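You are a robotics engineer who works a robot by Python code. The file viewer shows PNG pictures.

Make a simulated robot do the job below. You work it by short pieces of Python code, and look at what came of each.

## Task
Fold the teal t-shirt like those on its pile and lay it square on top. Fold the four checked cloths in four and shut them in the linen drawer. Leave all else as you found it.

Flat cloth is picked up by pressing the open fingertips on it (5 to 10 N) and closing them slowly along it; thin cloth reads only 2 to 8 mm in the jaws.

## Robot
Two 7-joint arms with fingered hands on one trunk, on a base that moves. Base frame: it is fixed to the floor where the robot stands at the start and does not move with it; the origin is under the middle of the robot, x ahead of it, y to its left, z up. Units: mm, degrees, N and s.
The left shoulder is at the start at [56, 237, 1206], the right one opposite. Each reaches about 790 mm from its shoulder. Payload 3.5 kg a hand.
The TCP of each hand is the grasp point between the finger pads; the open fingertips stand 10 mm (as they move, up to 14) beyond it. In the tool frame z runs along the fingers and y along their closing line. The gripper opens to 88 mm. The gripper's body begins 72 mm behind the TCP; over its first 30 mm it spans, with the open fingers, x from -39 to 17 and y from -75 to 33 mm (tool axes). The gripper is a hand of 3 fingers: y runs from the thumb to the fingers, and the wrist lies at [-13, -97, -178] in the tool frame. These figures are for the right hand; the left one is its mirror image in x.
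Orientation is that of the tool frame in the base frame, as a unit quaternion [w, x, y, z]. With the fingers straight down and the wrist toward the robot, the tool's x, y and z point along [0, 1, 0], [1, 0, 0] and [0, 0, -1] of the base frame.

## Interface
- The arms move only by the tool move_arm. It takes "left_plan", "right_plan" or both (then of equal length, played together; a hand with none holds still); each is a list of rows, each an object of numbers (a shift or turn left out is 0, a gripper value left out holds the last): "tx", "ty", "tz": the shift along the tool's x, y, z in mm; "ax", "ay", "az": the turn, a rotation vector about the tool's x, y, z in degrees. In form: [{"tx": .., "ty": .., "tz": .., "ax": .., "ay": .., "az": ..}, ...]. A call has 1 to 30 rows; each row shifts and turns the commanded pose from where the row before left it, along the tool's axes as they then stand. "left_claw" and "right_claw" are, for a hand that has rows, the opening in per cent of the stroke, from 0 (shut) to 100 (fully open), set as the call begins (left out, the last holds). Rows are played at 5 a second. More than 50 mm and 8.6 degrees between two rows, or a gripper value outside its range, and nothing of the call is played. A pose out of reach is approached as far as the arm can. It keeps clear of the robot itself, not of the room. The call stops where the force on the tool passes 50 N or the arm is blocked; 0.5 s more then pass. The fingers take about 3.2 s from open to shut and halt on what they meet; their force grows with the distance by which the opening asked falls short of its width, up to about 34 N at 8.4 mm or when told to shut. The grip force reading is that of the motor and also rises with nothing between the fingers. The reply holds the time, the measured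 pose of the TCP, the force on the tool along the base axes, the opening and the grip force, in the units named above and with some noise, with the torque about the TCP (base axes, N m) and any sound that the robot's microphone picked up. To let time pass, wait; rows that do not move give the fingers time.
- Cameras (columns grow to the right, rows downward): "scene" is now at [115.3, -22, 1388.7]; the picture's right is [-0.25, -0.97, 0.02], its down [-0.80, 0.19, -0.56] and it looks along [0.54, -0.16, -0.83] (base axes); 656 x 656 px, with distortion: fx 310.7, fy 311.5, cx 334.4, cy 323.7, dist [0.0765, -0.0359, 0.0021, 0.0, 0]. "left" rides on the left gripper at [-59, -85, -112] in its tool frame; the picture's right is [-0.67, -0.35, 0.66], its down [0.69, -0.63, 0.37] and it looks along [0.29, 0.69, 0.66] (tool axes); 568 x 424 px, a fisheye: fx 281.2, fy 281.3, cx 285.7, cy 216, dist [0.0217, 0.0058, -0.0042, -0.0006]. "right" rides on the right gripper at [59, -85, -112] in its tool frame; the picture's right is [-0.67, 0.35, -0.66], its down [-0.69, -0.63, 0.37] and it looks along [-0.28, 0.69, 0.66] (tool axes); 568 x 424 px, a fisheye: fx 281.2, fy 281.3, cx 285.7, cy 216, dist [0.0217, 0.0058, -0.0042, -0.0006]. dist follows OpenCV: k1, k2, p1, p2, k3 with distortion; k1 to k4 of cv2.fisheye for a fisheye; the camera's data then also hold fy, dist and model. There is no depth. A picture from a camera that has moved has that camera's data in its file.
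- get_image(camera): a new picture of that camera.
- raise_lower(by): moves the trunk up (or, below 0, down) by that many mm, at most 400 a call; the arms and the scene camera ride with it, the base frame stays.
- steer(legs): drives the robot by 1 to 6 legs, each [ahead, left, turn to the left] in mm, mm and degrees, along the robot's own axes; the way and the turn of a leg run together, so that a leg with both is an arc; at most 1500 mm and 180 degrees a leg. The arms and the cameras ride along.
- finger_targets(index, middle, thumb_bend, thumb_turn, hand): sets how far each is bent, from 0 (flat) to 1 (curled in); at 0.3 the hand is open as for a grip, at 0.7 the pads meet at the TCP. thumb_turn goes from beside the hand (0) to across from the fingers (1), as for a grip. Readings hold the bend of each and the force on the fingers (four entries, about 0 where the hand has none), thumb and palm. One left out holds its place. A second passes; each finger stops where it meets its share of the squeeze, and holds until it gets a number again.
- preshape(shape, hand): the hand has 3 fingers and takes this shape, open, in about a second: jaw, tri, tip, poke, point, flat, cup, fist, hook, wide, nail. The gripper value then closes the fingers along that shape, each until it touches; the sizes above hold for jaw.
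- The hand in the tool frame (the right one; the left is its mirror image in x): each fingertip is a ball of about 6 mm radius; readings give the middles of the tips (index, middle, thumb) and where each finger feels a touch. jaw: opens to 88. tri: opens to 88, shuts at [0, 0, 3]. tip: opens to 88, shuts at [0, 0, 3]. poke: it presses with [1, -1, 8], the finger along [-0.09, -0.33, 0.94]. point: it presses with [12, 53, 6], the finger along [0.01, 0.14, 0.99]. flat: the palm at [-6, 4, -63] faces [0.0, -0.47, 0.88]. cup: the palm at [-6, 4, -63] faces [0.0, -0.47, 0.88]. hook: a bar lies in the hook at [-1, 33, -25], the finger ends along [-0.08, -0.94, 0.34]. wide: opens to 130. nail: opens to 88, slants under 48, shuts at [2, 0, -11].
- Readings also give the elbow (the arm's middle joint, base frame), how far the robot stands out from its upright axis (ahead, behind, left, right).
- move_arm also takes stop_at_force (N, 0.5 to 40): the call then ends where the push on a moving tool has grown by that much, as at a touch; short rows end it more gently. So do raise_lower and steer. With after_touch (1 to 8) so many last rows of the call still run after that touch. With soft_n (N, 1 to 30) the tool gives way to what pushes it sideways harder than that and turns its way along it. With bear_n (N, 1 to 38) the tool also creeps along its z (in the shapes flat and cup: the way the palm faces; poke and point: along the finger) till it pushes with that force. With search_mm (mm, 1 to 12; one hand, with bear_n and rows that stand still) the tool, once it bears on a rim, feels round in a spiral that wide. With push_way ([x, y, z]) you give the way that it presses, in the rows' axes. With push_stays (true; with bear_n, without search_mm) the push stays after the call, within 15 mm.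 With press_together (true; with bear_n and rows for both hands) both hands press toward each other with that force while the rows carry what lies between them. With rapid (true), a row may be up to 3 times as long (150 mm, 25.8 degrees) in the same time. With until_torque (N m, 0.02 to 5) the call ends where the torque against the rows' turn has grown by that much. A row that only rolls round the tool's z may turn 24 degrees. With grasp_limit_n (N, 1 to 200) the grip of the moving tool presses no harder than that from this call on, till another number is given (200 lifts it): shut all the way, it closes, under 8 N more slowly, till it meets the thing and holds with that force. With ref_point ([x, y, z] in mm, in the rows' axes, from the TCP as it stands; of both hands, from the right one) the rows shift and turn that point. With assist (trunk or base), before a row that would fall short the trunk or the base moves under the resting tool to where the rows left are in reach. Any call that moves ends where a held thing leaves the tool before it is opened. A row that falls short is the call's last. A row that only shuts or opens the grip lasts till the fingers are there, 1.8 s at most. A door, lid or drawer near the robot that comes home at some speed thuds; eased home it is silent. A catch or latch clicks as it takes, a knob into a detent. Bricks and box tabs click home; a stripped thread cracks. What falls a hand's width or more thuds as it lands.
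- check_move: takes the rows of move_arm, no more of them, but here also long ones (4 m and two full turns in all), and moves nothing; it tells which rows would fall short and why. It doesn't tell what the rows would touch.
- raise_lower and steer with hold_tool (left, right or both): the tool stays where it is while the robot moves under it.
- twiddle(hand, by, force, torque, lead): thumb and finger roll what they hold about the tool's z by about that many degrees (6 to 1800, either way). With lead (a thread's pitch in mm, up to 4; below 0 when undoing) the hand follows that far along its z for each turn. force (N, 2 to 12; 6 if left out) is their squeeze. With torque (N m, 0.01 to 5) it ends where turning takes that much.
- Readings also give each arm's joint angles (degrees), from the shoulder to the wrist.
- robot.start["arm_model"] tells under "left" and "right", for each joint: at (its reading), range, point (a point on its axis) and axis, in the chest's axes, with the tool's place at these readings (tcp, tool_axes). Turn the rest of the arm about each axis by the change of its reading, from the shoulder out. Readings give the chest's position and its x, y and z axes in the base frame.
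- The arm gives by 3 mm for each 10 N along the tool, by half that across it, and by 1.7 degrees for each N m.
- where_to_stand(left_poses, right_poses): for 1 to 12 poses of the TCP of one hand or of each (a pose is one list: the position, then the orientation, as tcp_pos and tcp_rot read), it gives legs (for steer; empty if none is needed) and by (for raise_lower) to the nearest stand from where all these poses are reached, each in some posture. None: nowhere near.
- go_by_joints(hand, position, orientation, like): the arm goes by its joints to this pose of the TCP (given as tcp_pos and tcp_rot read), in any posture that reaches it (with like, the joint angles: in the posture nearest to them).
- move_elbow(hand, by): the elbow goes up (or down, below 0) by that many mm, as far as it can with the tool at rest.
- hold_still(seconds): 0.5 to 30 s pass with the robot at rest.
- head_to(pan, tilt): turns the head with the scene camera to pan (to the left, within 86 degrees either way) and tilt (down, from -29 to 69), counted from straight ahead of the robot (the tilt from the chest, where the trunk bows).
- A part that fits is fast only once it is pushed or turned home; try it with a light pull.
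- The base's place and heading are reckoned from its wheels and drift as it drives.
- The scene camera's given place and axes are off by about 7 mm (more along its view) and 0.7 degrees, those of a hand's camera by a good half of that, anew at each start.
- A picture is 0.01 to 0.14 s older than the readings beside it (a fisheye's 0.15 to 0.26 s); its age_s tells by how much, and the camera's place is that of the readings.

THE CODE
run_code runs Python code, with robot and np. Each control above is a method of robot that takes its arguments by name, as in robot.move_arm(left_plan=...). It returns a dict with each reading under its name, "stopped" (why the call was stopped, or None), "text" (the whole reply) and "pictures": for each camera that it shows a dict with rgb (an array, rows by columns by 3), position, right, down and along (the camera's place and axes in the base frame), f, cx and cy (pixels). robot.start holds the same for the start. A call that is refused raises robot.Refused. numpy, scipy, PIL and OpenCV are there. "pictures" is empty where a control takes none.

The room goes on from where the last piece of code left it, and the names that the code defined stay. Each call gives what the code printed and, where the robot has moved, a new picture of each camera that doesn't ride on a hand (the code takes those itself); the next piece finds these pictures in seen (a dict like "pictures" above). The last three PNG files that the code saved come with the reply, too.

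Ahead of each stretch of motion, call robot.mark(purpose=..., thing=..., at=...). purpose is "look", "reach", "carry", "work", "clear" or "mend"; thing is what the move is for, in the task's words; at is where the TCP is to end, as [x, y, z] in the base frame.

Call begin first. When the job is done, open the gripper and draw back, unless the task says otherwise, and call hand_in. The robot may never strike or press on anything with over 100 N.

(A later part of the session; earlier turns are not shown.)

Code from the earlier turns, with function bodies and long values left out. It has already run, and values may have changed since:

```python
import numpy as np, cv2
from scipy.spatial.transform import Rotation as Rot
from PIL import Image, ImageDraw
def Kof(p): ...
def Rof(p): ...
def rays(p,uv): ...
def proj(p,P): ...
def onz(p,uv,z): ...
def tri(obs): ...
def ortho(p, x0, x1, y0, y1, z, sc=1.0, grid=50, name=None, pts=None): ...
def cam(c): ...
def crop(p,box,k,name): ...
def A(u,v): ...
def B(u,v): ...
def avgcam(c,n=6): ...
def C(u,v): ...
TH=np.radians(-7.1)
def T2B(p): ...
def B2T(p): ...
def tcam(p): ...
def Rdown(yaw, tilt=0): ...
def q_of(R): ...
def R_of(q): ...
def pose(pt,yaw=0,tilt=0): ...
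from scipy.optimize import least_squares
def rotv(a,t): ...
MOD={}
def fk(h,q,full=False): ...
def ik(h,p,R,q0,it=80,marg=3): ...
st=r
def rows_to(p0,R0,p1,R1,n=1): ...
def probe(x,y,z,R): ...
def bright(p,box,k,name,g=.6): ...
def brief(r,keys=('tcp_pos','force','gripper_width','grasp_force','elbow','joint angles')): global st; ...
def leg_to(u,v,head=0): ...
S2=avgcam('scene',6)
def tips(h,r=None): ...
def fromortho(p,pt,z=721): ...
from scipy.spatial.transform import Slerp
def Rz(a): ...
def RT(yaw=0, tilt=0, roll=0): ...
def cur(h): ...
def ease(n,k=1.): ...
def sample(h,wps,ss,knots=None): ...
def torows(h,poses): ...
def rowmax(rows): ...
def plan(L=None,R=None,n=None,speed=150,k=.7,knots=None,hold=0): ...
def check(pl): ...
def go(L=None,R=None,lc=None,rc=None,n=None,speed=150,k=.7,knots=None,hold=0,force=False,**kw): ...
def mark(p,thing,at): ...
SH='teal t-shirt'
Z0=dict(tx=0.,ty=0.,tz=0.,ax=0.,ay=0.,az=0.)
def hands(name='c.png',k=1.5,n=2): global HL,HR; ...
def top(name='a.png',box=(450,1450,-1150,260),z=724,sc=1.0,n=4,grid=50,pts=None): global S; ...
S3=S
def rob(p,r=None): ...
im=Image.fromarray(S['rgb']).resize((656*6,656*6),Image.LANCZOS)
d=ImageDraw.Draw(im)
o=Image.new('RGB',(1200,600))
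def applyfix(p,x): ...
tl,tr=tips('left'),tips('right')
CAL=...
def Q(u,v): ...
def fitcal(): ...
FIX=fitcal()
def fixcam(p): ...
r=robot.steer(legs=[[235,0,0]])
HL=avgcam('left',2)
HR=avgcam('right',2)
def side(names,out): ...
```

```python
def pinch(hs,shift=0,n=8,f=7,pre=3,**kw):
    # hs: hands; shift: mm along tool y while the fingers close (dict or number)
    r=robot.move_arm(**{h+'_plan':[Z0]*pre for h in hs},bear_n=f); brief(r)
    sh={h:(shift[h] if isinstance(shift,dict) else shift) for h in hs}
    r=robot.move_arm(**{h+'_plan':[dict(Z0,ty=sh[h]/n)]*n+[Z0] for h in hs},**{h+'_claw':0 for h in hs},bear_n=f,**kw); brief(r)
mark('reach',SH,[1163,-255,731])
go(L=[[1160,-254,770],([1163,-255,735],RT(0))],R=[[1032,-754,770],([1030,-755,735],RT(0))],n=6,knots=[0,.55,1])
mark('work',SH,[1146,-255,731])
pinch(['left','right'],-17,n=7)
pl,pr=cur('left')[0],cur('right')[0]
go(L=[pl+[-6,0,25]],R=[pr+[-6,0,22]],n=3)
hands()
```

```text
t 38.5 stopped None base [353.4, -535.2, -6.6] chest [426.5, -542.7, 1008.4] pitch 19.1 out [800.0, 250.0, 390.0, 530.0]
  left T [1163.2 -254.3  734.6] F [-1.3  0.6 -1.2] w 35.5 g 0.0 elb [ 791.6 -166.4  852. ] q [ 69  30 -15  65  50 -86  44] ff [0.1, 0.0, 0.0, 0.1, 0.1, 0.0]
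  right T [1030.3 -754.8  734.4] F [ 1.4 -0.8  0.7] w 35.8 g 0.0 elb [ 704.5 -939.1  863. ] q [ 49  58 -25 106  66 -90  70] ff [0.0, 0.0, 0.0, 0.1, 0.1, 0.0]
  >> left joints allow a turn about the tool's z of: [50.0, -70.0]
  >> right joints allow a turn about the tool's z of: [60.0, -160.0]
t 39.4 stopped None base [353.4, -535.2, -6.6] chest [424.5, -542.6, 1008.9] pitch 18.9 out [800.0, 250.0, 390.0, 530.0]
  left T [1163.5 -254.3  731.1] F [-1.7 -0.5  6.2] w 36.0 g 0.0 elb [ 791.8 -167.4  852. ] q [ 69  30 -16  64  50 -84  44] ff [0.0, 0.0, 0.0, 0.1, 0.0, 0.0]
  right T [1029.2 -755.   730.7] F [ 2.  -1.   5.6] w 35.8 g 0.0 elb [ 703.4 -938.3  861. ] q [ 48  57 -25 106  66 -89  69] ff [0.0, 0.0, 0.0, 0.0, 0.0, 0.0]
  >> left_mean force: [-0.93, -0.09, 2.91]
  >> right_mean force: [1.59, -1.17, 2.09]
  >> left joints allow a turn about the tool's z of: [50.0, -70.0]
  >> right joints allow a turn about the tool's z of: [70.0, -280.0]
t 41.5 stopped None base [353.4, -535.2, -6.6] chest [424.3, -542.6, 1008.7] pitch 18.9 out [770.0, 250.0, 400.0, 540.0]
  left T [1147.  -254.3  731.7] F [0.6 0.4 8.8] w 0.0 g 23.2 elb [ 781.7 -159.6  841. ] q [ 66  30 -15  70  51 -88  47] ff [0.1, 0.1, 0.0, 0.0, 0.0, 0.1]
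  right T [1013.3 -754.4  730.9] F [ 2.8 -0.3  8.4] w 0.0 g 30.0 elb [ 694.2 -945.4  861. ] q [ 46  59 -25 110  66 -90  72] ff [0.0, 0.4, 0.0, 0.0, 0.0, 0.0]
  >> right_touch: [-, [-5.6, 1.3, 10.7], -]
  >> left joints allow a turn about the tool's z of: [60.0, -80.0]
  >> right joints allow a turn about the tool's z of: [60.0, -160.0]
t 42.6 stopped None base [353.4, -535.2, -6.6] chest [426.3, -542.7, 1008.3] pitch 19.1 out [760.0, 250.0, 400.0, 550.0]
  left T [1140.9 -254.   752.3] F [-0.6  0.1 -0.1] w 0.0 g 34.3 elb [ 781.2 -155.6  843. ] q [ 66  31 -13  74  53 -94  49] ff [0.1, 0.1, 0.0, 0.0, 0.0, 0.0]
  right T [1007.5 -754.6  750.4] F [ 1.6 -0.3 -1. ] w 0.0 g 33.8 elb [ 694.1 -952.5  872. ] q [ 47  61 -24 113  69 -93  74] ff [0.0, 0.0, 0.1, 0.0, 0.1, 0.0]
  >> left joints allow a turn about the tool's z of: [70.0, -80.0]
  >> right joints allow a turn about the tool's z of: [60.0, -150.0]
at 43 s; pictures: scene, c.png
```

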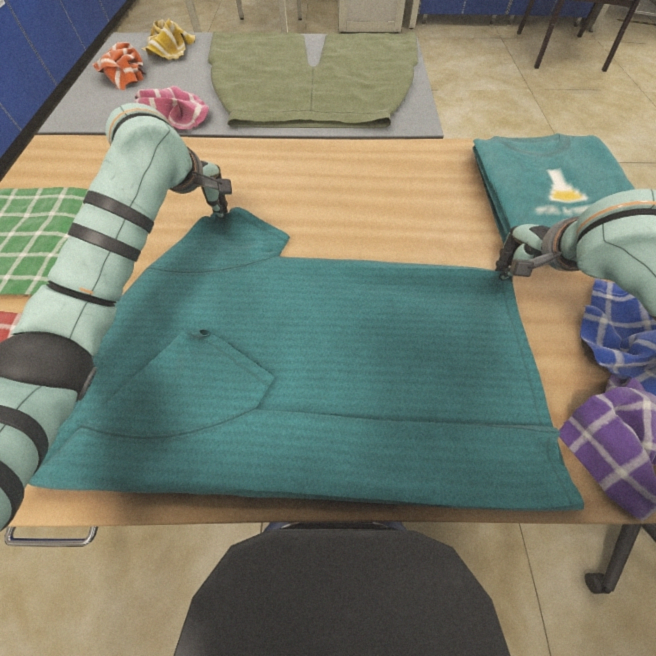

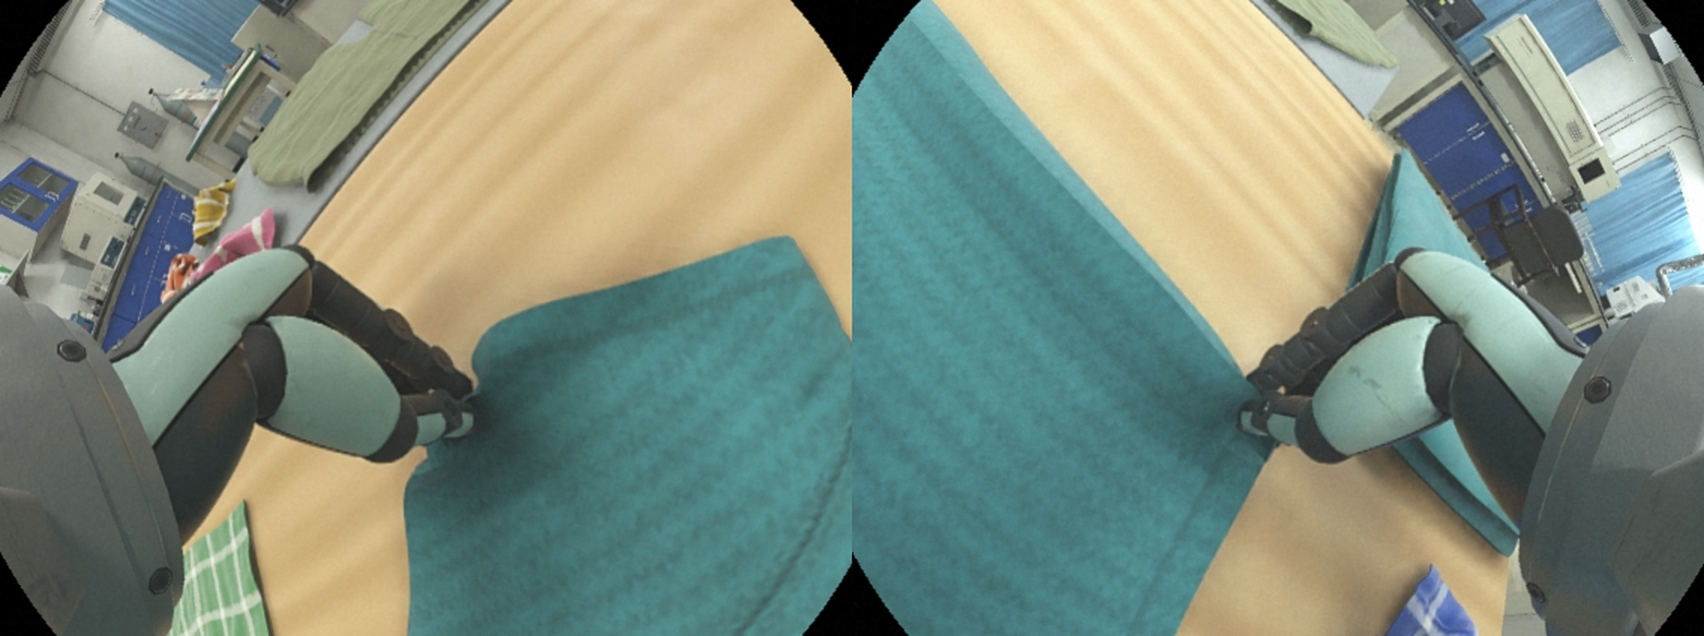

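```python
mark('work',SH,[750,-248,760])
go(L=[[1075,-253,843],([945,-251,893],RT(0,6))],R=[[980,-754,778],([933,-753,792],RT(0,10))],n=9,knots=[0,.5,1],k=.4)
r=robot.steer(legs=[[-175,0,0]],hold_tool='both'); brief(r)
go(L=[[820,-249,845],([752,-248,762],RT(0,10))],R=[[890,-752,779],([863,-752,755],RT(0,22))],n=9,knots=[0,.5,1],k=.4)
_=top(box=(550,1250,-900,0),sc=1.5); hands()
```

```text
t 45.1 stopped None base [353.4, -535.2, -6.7] chest [425.3, -542.4, 1007.9] pitch 19.1 out [560.0, 250.0, 510.0, 580.0]
  left T [ 943.5 -250.3  891.7] F [-1.2 -1.3 -0.4] w 0.0 g 33.8 elb [726.7 -49.6 867. ] q [  55   52   -6  132   98 -140  101] ff [0.1, 0.1, 0.1, 0.0, 0.0, 0.0]
  right T [ 932.3 -752.9  792.4] F [1.1 0.2 1. ] w 0.0 g 33.8 elb [ 635.5 -992.1  895. ] q [ 33  70 -14 136  64 -93  86] ff [0.0, 0.0, 0.0, 0.0, 0.0, 0.1]
  >> left joints allow a turn about the tool's z of: [120.0, -40.0]
  >> right joints allow a turn about the tool's z of: [40.0, -300.0]
t 49.3 stopped None base [179.3, -513.5, -6.3] chest [251.2, -522.1, 1008.6] pitch 19.1 out [740.0, 240.0, 420.0, 510.0]
  left T [ 942.2 -247.1  891.1] F [ 0.3 -0.7 -0.7] w 0.0 g 33.6 elb [ 617.6 -136.7  883. ] q [  72   36   -8   89   66 -114   60] ff [0.1, 0.0, 0.0, 0.0, 0.1, 0.1]
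  right T [ 932.4 -749.6  791.7] F [ 1.1 -0.3 -0.7] w 0.0 g 33.5 elb [ 569.4 -914.6  879. ] q [ 59  54 -25  96  60 -83  63] ff [0.0, 0.0, 0.0, 0.0, 0.1, 0.0]
t 51.7 stopped None base [179.4, -513.5, -6.3] chest [249.4, -521.8, 1009.2] pitch 19.0 out [640.0, 240.0, 480.0, 540.0]
  left T [ 751.1 -248.1  762.5] F [-0.2 -0.3  0. ] w 0.0 g 34.1 elb [443.  -77.8 762. ] q [  29   38   -7  135   55 -111   71] ff [0.1, 0.1, 0.1, 0.0, 0.1, 0.1]
  right T [ 862.  -752.2  755.1] F [ 2.  -1.3  0.4] w 0.0 g 34.0 elb [ 488. -949.  837.] q [ 38  56 -21 116  37 -73  72] ff [0.1, 0.0, 0.1, 0.0, 0.0, 0.0]
  >> left joints allow a turn about the tool's z of: [300.0, -90.0]
  >> right joints allow a turn about the tool's z of: [140.0, -50.0]
at 53 s; pictures: scene, a.png, c.png
```

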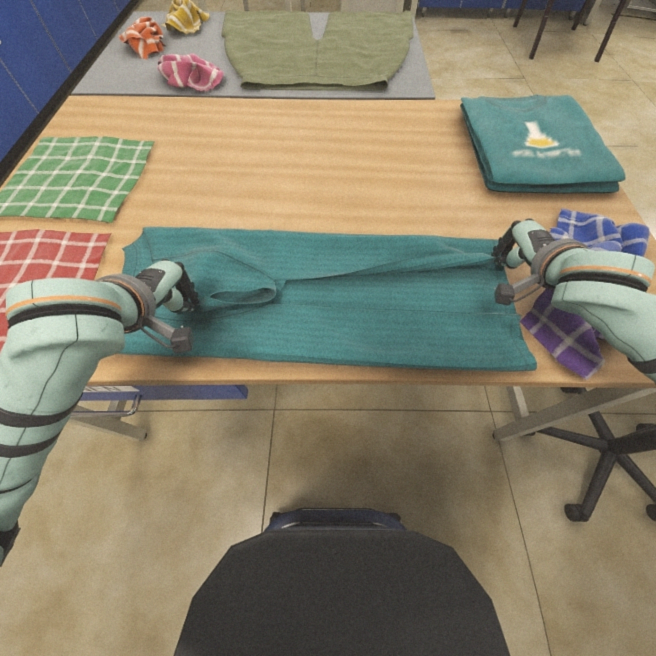

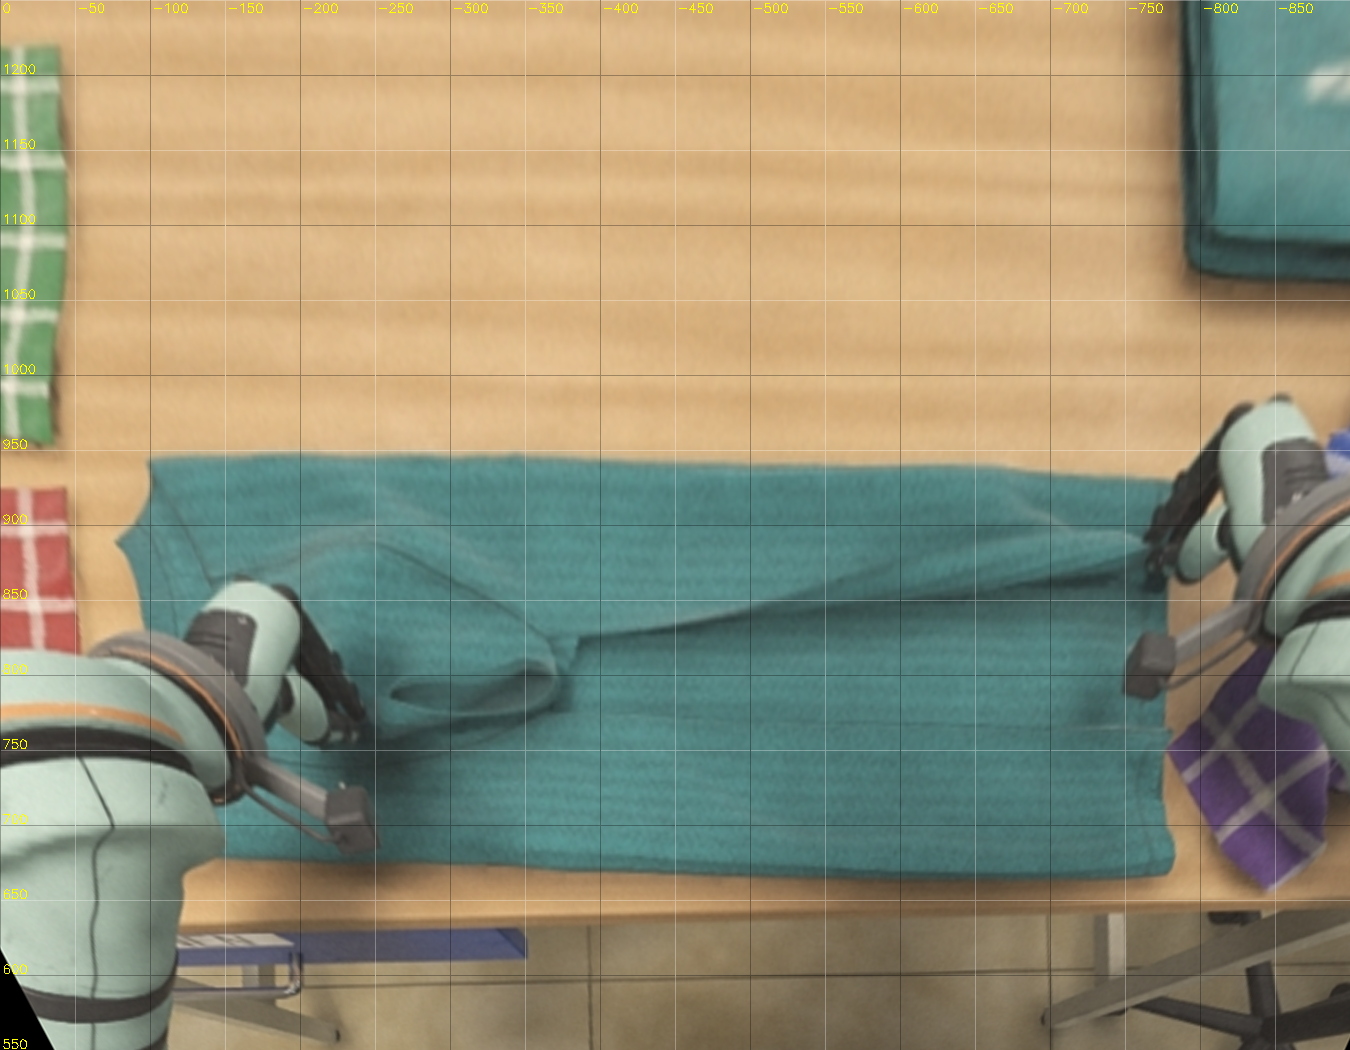

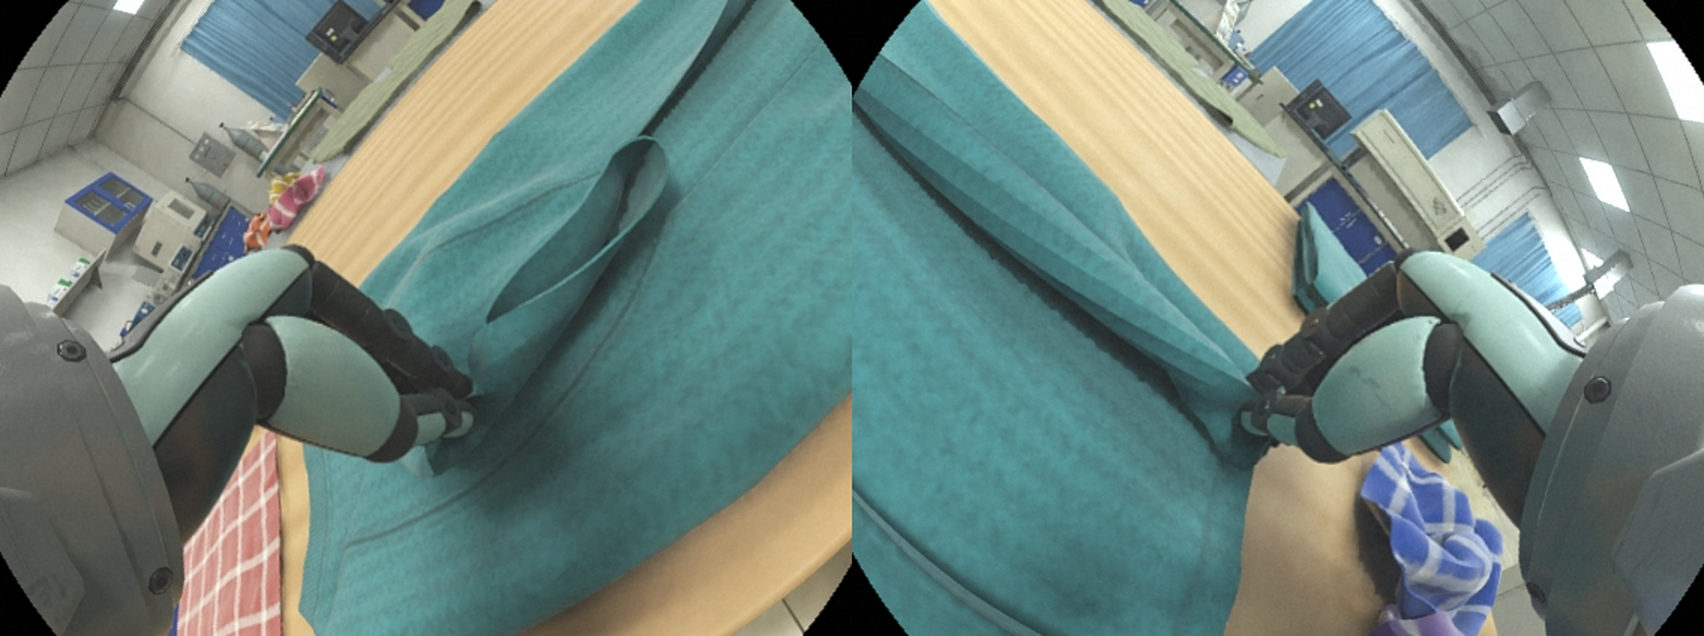

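```python
mark('clear',SH,[700,-250,820])
go(L=[([741,-248,752],RT(0,8)),([724,-248,749],RT(0,2)),([690,-249,752],RT(0,-8)),([690,-235,815],RT(0,-10))],
   R=[[861,-752,748],[848,-752,746],([815,-752,749],RT(0,15)),([790,-745,815],RT(0,5))],lc=40,rc=40,n=12,knots=[0,.2,.45,.72,1],k=0)
_=top(box=(550,1250,-900,0),sc=1.5,z=735); hands()
```

```text
t 56.2 stopped None base [179.4, -513.5, -6.3] chest [249.9, -521.8, 1008.4] pitch 19.0 out [600.0, 240.0, 550.0, 560.0]
  left T [ 690.1 -234.9  814.9] F [-0.4 -0.1 -1.1] w 36.0 g 0.0 elb [491.3 -12.4 863. ] q [  42   59   -8  138  108 -137  106] ff [0.0, 0.0, 0.0, 0.1, 0.0, 0.0]
  right T [ 789.6 -744.2  814.9] F [ 0.8 -0.6  0.6] w 36.0 g 0.0 elb [ 506.3 -973.9  900. ] q [  46   67  -18  128   75 -102   86] ff [0.0, 0.1, 0.0, 0.0, 0.0, 0.0]
  >> left joints allow a turn about the tool's z of: [110.0, -40.0]
  >> right joints allow a turn about the tool's z of: [50.0, -140.0]
at 56 s; pictures: scene, a.png, c.png
```

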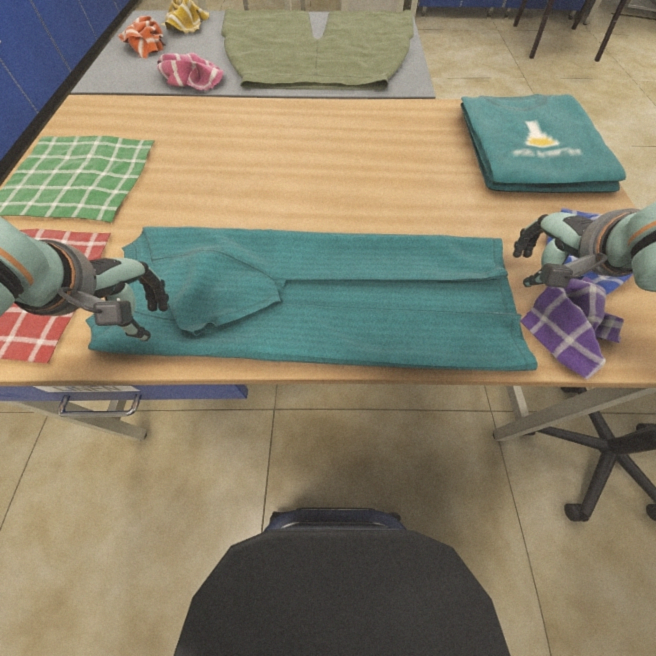

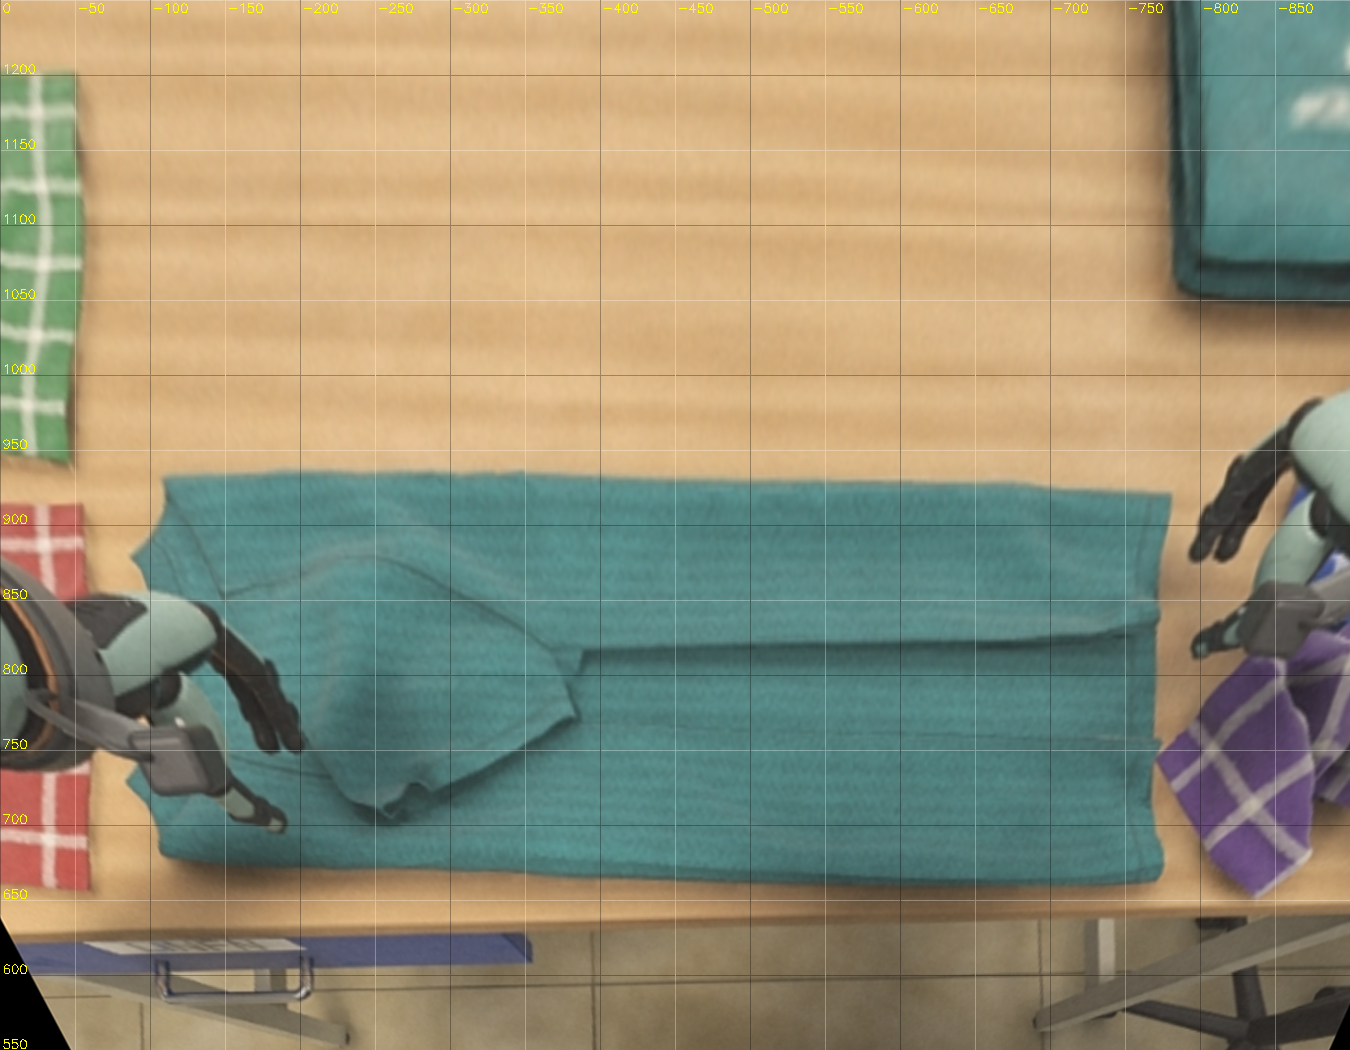

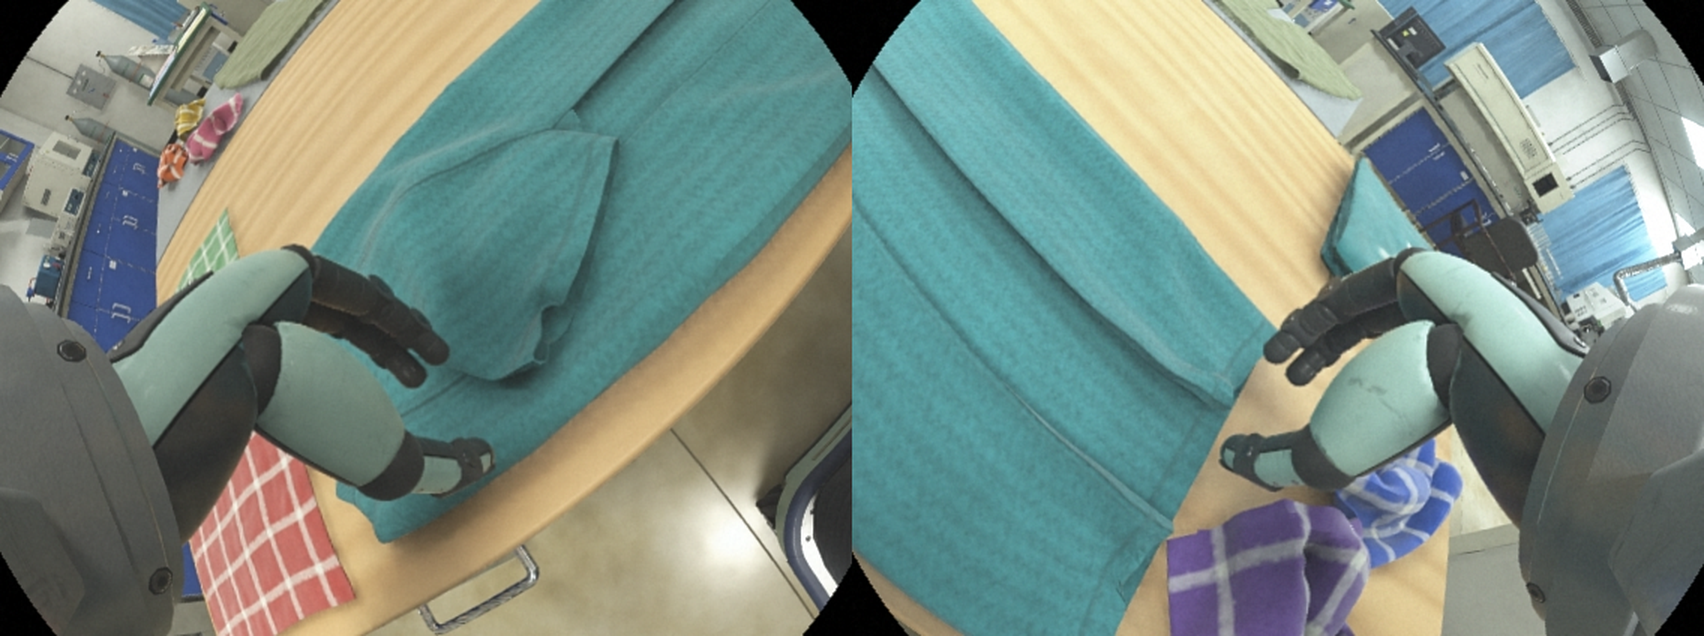

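```python
def basenow():
    x,y,h=st['robot x, y, heading']; p=B2T([x,y,0]); return p[0],p[1],h-np.degrees(TH)
def chest_at(d):
    # d: how far the chest is below its start height
    ds=[-180,0,83,190,285]; x=np.interp(d,ds,[-20,-2,26,69,115]); pit=np.interp(d,ds,[1.5,5.1,10.3,19,28.5])
    return np.array([x,0,1199-d]),Rot.from_euler('y',pit,degrees=True).as_matrix()
SEEDS=[[40,45,-20,100,55,-85,60],[60,30,-15,60,50,-80,40],[50,60,-40,100,0,-60,0],[50,60,-30,100,100,-120,120],[50,50,-30,100,-50,80,-60],[50,50,-30,100,120,60,20],[60,40,-20,80,20,-100,-40],[60,40,-20,80,20,-100,150]]
def reach(h,p,R,base,d,seed=None,allsol=False):
    c,Rc=chest_at(d); Rb=Rz(base[2]); pc=Rc.T@(Rb.T@(np.array(p,float)-[base[0],base[1],0])-c); Rr=Rc.T@Rb.T@R
    out=[]
    for s in ([seed] if seed is not None else SEEDS):
        q,e=ik(h,pc,Rr,s); el=Rb@(Rc@fk(h,q,True)[2][3]+c)+[base[0],base[1],0]; out.append((e,q,el))
        if e<1 and not allsol: break
    return out if allsol else min(out,key=lambda a:a[0])
def track(h,seq,q=None,show=True):
    # seq: list of (p,R,base,d); follows continuously
    q=np.array(st[h+'_joint angles'] if q is None else q,float); prev=(*cur(h),basenow(),1199-st['chest position'][2]) if seq[0] is None else seq[0]
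    for s in seq[1:]:
        worst=0
        for t in np.linspace(0,1,9)[1:]:
            R=Slerp([0,1],Rot.from_matrix([prev[1],s[1]]))(t).as_matrix()
            e,q,el=reach(h,np.array(prev[0])*(1-t)+np.array(s[0])*t,R,np.array(prev[2])*(1-t)+np.array(s[2])*t,prev[3]*(1-t)+s[3]*t,seed=q); worst=max(worst,e)
        if show: print(h,np.array(s[0]),'err',round(worst,1),'q',np.round(q).astype(int),'elb',el)
        prev=s
    return q
print(basenow())
b1=(320,-400,0); b2=(320,-660,0); b3=(330,-560,-30); b4=(465,-760,-5)
qr=track('right',[None,([703,-125,731],RT(90),b1,190),([700,-280,870],RT(90,10),b1,190),([695,-540,860],RT(90,10),b2,190),([688,-718,760],RT(90,20),b2,190),([680,-712,800],RT(0),b3,190),([680,-712,735],RT(-15),b3,190),([680,-712,1080],RT(-15,0,30),b3,190),([1080,-1020,1060],RT(75,0,45),b4,280),([1300,-1020,785],RT(75,0,35),b4,280)])
ql=track('left',[None,([905,-125,731],RT(-90),b1,190),([902,-280,870],RT(-90,-10),b1,190),([898,-540,860],RT(-90,-10),b2,190),([893,-718,760],RT(-90,-20),b2,190),([900,-712,800],RT(-165),b3,190),([900,-712,735],RT(-165),b3,190),([900,-712,1080],RT(-165,0,-30),b3,190),([1080,-810,1060],RT(-75,0,-45),b4,280),([1300,-810,785],RT(-75,0,-35),b4,280)])
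print(RT(75,0,35)[:,2],RT(-75,0,-35)[:,2])
```

```text
(np.float64(241.4937079628997), np.float64(-487.38834517695403), np.float64(0.7999999999999998))
right [ 703 -125  731] err 0.1 q [ 82  -7 -58  75  76 -79  19] elb [ 677.5 -502.3  859.7]
right [ 700 -280  870] err 0.0 q [ 80  23 -44 119  95 -91  34] elb [ 722.8 -652.7  881. ]
right [ 695 -540  860] err 0.0 q [ 78  22 -45 119  93 -90  34] elb [ 718.8 -913.7  872.8]
right [ 688 -718  760] err 0.0 q [ 34  47 -25 133 102 -75  -9] elb [  548.1 -1091.9   794.3]
right [ 680 -712  800] err 0.3 q [  33  -20  -36  132   49 -159   71] elb [ 432.7 -740.1  733.4]
right [ 680 -712  735] err 0.2 q [  32   -6  -46  128   35 -143   85] elb [ 405.5 -800.9  711. ]
right [ 680 -712 1080] err 94.6 q [ 104   27  -21  126  136 -151  161] elb [ 582.9 -987.  1025.9]
right [ 1080 -1020  1060] err 84.8 q [ 137   42  -16    5  161 -161   41] elb [  878.2 -1072.6  1062.7]
right [ 1300 -1020   785] err 261.4 q [ 105   27   47   24   58 -130  -15] elb [  912.3 -1071.1   885.5]
left [ 905 -125  731] err 0.2 q [  56   29   12   75  120 -147  -17] elb [649.6 -52.  808. ]
left [ 902 -280  870] err 0.0 q [  77   31  -15   84  129 -143   16] elb [719.  -88.9 893.8]
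left [ 898 -540  860] err 0.0 q [  75   31  -14   86  127 -143   16] elb [ 714.8 -348.2  884.7]
left [ 893 -718  760] err 0.0 q [  80    1  -21   63   85 -127    4] elb [ 702.7 -507.4  866.2]
left [ 900 -712  800] err 0.0 q [  76   34  -23   67  159 -160  -19] elb [ 832.9 -479.3  892. ]
left [ 900 -712  735] err 0.2 q [  70   27  -16   64  147 -161  -27] elb [ 810.  -489.4  852. ]
left [ 900 -712 1080] err 163.6 q [ 111   39  -39   45  161 -154   -7] elb [ 840.5 -521.9 1070. ]
left [1080 -810 1060] err 137.6 q [ 139   19   35   11  115 -161   59] elb [ 923.1 -611.8 1053.6]
left [1300 -810  785] err 126.3 q [ 114   21   47    6   46 -105  -14] elb [ 960.  -573.3  922.6]
[-0.6  0.1 -0.8] [-0.6 -0.1 -0.8]
at 56 s; pictures: none, as the robot has not moved
```

```python
for b3,y0 in [((330,-560,-30),-15),((330,-600,-35),-25),((320,-660,-20),-15)]:
  b4=(465,-760,-5); y1=y0+90
  print('---',b3,y0)
  qr=track('right',[([688,-718,760],RT(90,20),b2,190),([688,-718,820],RT(90,20),b3,150),([680,-712,800],RT(y0),b3,150),([680,-712,735],RT(y0),b3,150),([700,-712,920],RT(y0,0,-20),b3,150),([700,-712,1090],RT(y0,0,-25),b3,-20),([1000,-1020,1090],RT(y1,0,-40),b4,-20),([1060,-1020,1060],RT(y1,0,-45),b4,200),([1200,-1020,950],RT(y1,0,-45),b4,280),([1300,-1020,785],RT(y1,0,-35),b4,280)],q=[34,47,-25,133,102,-75,-9])
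  ql=track('left',[([893,-718,760],RT(-90,-20),b2,190),([893,-718,820],RT(-90,-20),b3,150),([900,-712,800],RT(-180-y0),b3,150),([900,-712,735],RT(-180-y0),b3,150),([920,-712,920],RT(-180-y0,0,20),b3,150),([920,-712,1090],RT(-180-y0,0,25),b3,-20),([1000,-810,1090],RT(-y1,0,40),b4,-20),([1060,-810,1060],RT(-y1,0,45),b4,200),([1200,-810,950],RT(-y1,0,45),b4,280),([1300,-810,785],RT(-y1,0,35),b4,280)],q=[80,1,-21,63,85,-127,4])
```

```text
--- (330, -560, -30) -15
right [ 688 -718  820] err 0.0 q [ 60  30 -41 104 126 -90 -26] elb [  463.1 -1005.3   866.2]
right [ 680 -712  800] err 0.2 q [  57   13  -56  128   79 -157  132] elb [ 485.1 -921.4  823.9]
right [ 680 -712  735] err 0.3 q [  56   19  -66  123   57 -131  120] elb [ 467.7 -946.8  823.7]
right [ 700 -712  920] err 0.2 q [ 110   20  -70  117  129 -158  159] elb [ 594.5 -925.9 1082.8]
right [ 700 -712 1090] err 0.3 q [  93   15  -67  106  121 -161  145] elb [ 542.2 -899.6 1226. ]
right [ 1000 -1020  1090] err 0.1 q [ 44  52 -17 108  89 -80 -28] elb [  658.3 -1222.9  1102.3]
right [ 1060 -1020  1060] err 0.0 q [ 84  65 -15 105 109 -97 -14] elb [  779.8 -1229.4   992.4]
right [ 1200 -1020   950] err 0.0 q [ 97  53 -17  81  98 -94 -30] elb [  869.4 -1172.7   891.3]
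right [ 1300 -1020   785] err 0.2 q [101  35 -18  37  90 -78 -63] elb [  906.2 -1089.3   874.2]
left [ 893 -718  820] err 0.0 q [  62   25  -14   89  102 -141   33] elb [ 784.6 -472.2  873.8]
left [ 900 -712  800] err 0.3 q [  72   27  -19   58  149 -161  -28] elb [ 806.3 -492.3  919.5]
left [ 900 -712  735] err 0.3 q [  68   18   -7   51  129 -161  -39] elb [ 779.9 -512.5  887.3]
left [ 920 -712  920] err 0.1 q [  74   34   -9   71  154 -155  -31] elb [ 826.1 -461.9  948.6]
left [ 920 -712 1090] err 0.2 q [  72   22    3   48  138 -161  -45] elb [ 768.3 -485.7 1152.8]
left [1000 -810 1090] err 0.2 q [  47  -15   -7  105   38 -115  -20] elb [ 713.1 -652.8 1014. ]
left [1060 -810 1060] err 0.0 q [  97  -20   17  102   46 -149   -8] elb [ 830.9 -739.6  922.3]
left [1200 -810  950] err 0.0 q [ 104   -1   11   81   44 -120  -21] elb [ 920.5 -676.2  844.8]
left [1300 -810  785] err 0.1 q [102   7   7  45  40 -80 -41] elb [ 935.9 -637.8  840.9]
--- (330, -600, -35) -25
right [ 688 -718  820] err 0.0 q [ 65  19 -46  99 122 -89 -24] elb [  468.5 -1013.7   865. ]
right [ 680 -712  800] err 0.2 q [  40  -14  -54  116   49 -160  115] elb [ 429.8 -821.5  781.4]
right [ 680 -712  735] err 0.3 q [  45   -2  -63  112   46 -142  118] elb [ 430.  -884.3  781.2]
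right [ 700 -712  920] err 72.9 q [  50  -20  -50  114   35 -161   94] elb [ 474.7 -804.8  815.9]
right [ 700 -712 1090] err 70.7 q [  53  -20  -44   99   46 -161   96] elb [ 469.4 -799.7 1033.7]
right [ 1000 -1020  1090] err 24.9 q [ 43  45 -13 111  79 -90 -14] elb [  667.3 -1197.5  1073.8]
right [ 1060 -1020  1060] err 0.0 q [  84   58  -12  108  102 -110    2] elb [  800.3 -1208.4   977.2]
right [ 1200 -1020   950] err 0.0 q [  96   47  -12   85   86 -102  -18] elb [  880.3 -1151.6   875.1]
right [ 1300 -1020   785] err 0.1 q [ 97  33 -13  46  75 -78 -48] elb [  902.6 -1087.7   851.7]
left [ 893 -718  820] err 0.0 q [  53   37   -9  101  112 -143   38] elb [ 799.8 -469.8  865.7]
left [ 900 -712  800] err 0.0 q [  57   37   -9   78  152 -159  -15] elb [ 810.4 -482.6  882. ]
left [ 900 -712  735] err 0.3 q [  52   29   -2   73  139 -161  -24] elb [ 782.2 -498.9  846.5]
left [ 920 -712  920] err 0.0 q [  60   43    2   88  155 -153  -20] elb [ 828.9 -464.9  914.4]
left [ 920 -712 1090] err 0.1 q [  57   32    7   73  146 -159  -29] elb [ 779.2 -483.1 1098.5]
left [1000 -810 1090] err 0.2 q [  47  -19   -8  103   24 -113  -15] elb [ 700.9 -672.8 1017.1]
left [1060 -810 1060] err 0.1 q [  97  -20   13  100   35 -145   -4] elb [ 828.6 -741.7  921.7]
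left [1200 -810  950] err 0.0 q [ 104   -1    7   80   36 -119  -13] elb [ 918.  -682.3  847.3]
left [1300 -810  785] err 0.0 q [101   7   2  46  33 -79 -27] elb [ 933.7 -642.3  838.7]
--- (320, -660, -20) -15
right [ 688 -718  820] err 0.0 q [ 56  27 -42 112 110 -82 -13] elb [  517.7 -1063.3   846.2]
right [ 680 -712  800] err 0.3 q [  33  -14  -51  121   41 -161  109] elb [ 446.4 -842.9  770. ]
right [ 680 -712  735] err 0.3 q [  37   -1  -58  117   40 -145  114] elb [ 454.9 -908.6  763.4]
right [ 700 -712  920] err 71.8 q [  44  -20  -49  119   25 -161   87] elb [ 489.3 -819.   800.2]
right [ 700 -712 1090] err 69.9 q [  45  -20  -42  106   34 -161   88] elb [ 482.7 -817.6 1009. ]
right [ 1000 -1020  1090] err 25.4 q [ 41  37  -4 108  88 -98 -29] elb [  671.7 -1171.4  1048.8]
right [ 1060 -1020  1060] err 0.0 q [  82   54   -4  104  108 -113   -9] elb [  806.6 -1198.3   958.2]
right [ 1200 -1020   950] err 0.0 q [  95   43   -4   81   92 -107  -29] elb [  884.9 -1140.    865.8]
right [ 1300 -1020   785] err 0.2 q [100  31  -5  37  79 -83 -63] elb [  908.4 -1076.    866.2]
left [ 893 -718  820] err 0.0 q [  62   25  -15   90  107 -143   27] elb [ 753.1 -492.6  874.5]
left [ 900 -712  800] err 0.2 q [  75   29  -28   57  156 -161  -35] elb [ 784.1 -510.8  935. ]
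left [ 900 -712  735] err 0.3 q [  70   21  -18   50  137 -161  -45] elb [ 762.9 -532.9  899.6]
left [ 920 -712  920] err 0.2 q [  79   39  -21   66  161 -150  -44] elb [ 799.5 -470.7  975.2]
left [ 920 -712 1090] err 0.2 q [  77   27  -14   40  149 -155  -59] elb [ 746.2 -505.9 1183.1]
left [1000 -810 1090] err 0.2 q [  52    3  -20  105   51 -111   -3] elb [ 759.4 -580.3 1027.3]
left [1060 -810 1060] err 0.0 q [  94   -2    0  101   71 -152   14] elb [ 879.6 -670.5  920.9]
left [1200 -810  950] err 0.0 q [ 103   11   -3   81   57 -116  -11] elb [ 941.7 -628.4  852.1]
left [1300 -810  785] err 0.1 q [101  13  -6  45  50 -77 -36] elb [ 943.  -618.3  845.4]
at 56 s; pictures: none, as the robot has not moved
```

```python
mark('reach',SH,[905,-122,785])
r=robot.steer(legs=[leg_to(315,-410,0.8)]); brief(r); print(basenow())
_=top(box=(550,1250,-900,0),sc=1.5,z=735)
go(L=[([905,-122,790],RT(-90))],R=[[760,-400,820],([706,-122,790],RT(90))],lc=50,rc=50,speed=230,knots=None) if False else None
pl=plan(L=[[840,-135,812],([905,-122,790],RT(-90))],R=[[760,-380,825],([706,-122,790],RT(90))],speed=220,knots=[0,.55,1]); print(len(pl['left_plan']),check(pl))
```

```text
t 58.0 stopped None base [264.8, -444.3, -6.3] chest [332.9, -453.9, 1008.5] pitch 19.0 out [600.0, 260.0, 550.0, 560.0]
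  left T [ 764.  -157.3  815.1] F [-1.  -0.  -0.9] w 36.0 g 0.1 elb [566.1  66.5 863. ] q [  42   59   -8  138  108 -137  106] ff [0.0, 0.1, 0.0, 0.0, 0.0, 0.0]
  right T [ 864.2 -667.   815.2] F [ 0.7 -1.5  0.7] w 36.0 g 0.0 elb [ 580.2 -896.2  900. ] q [  46   67  -18  128   75 -102   86] ff [0.0, 0.0, 0.1, 0.0, 0.0, 0.1]
(np.float64(317.6856332678783), np.float64(-408.1634089616402), np.float64(0.7999999999999998))
16 (True, 'every row is in reach')
at 58 s; pictures: scene, a.png
```

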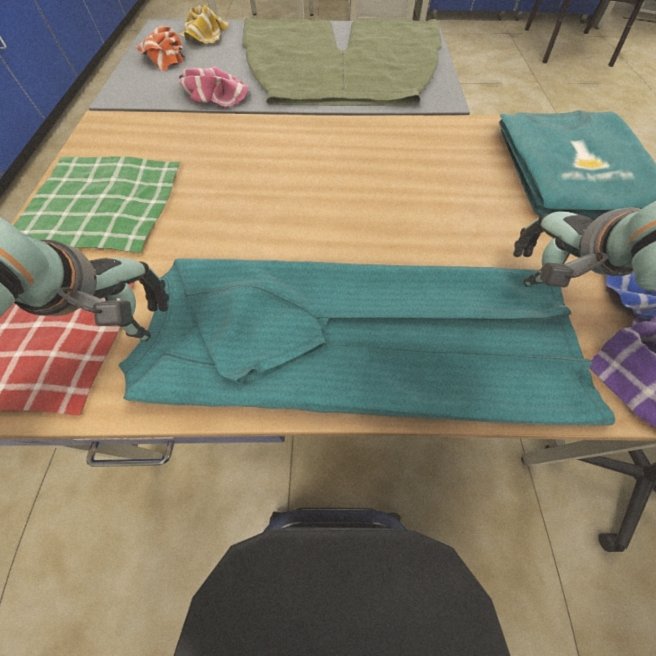

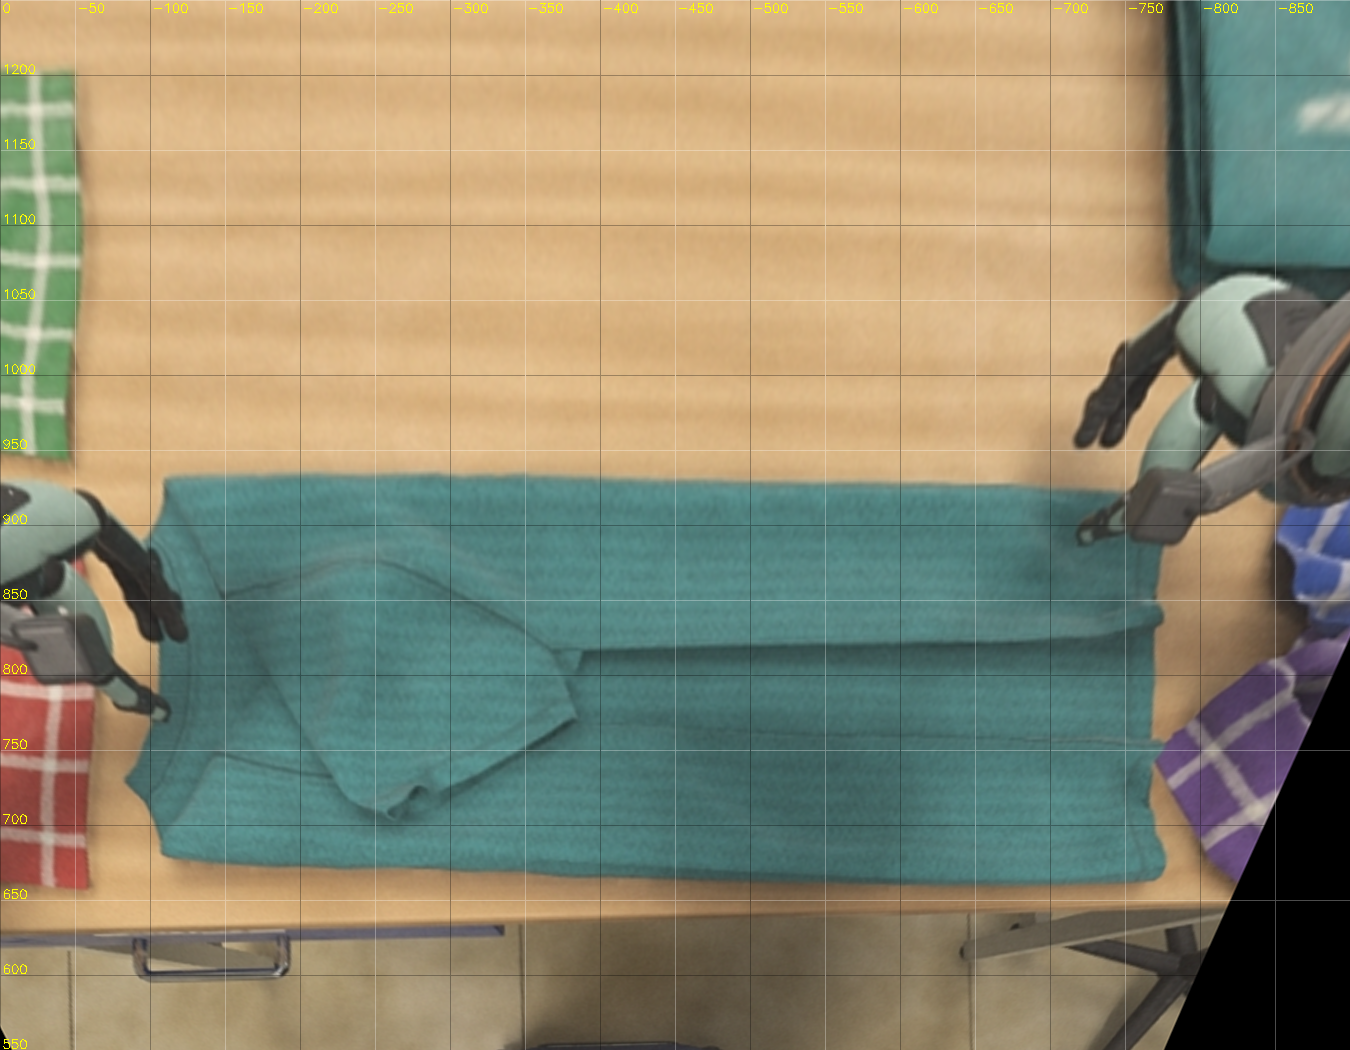

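```python
go(L=[[840,-135,812],([906,-123,780],RT(-90))],R=[[760,-380,825],([705,-122,780],RT(90))],lc=50,rc=50,speed=220,knots=[0,.55,1])
def close(boxL=None,boxR=None,z=728,sc=3,out='b.png'):
    global HL,HR
    names=[]
    if boxL is not None: HL=avgcam('left',2); ortho(tcam(HL),*boxL,z,sc=sc,grid=25,name='l.png',pts=B2T(tips('left'))); names.append('l.png')
    if boxR is not None: HR=avgcam('right',2); ortho(tcam(HR),*boxR,z,sc=sc,grid=25,name='r.png',pts=B2T(tips('right'))); names.append('r.png')
    side(names,out)
close((780,1000,-280,-50),(620,840,-250,-20)); hands()
```

```text
t 61.7 stopped None base [264.7, -444.3, -6.3] chest [334.4, -452.1, 1008.3] pitch 19.1 out [660.0, 260.0, 460.0, 310.0]
  left T [ 906.5 -122.9  779.4] F [ 0.3 -0.4  0.6] w 43.0 g 0.1 elb [650.3 -18.8 850. ] q [  60   41    1   75  130 -139  -15] ff [0.0, 0.0, 0.0, 0.1, 0.0, 0.1]
  right T [ 704.1 -120.8  779.2] F [ 1.8 -1.1  0.1] w 42.2 g 0.2 elb [ 701.4 -502.2  918. ] q [ 95  -4 -62  75  85 -76  25] ff [0.1, 0.1, 0.1, 0.1, 0.0, 0.0]
  >> left joints allow a turn about the tool's z of: [40.0, -70.0]
  >> right joints allow a turn about the tool's z of: [50.0, -30.0]
at 62 s; pictures: scene, b.png, c.png
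```

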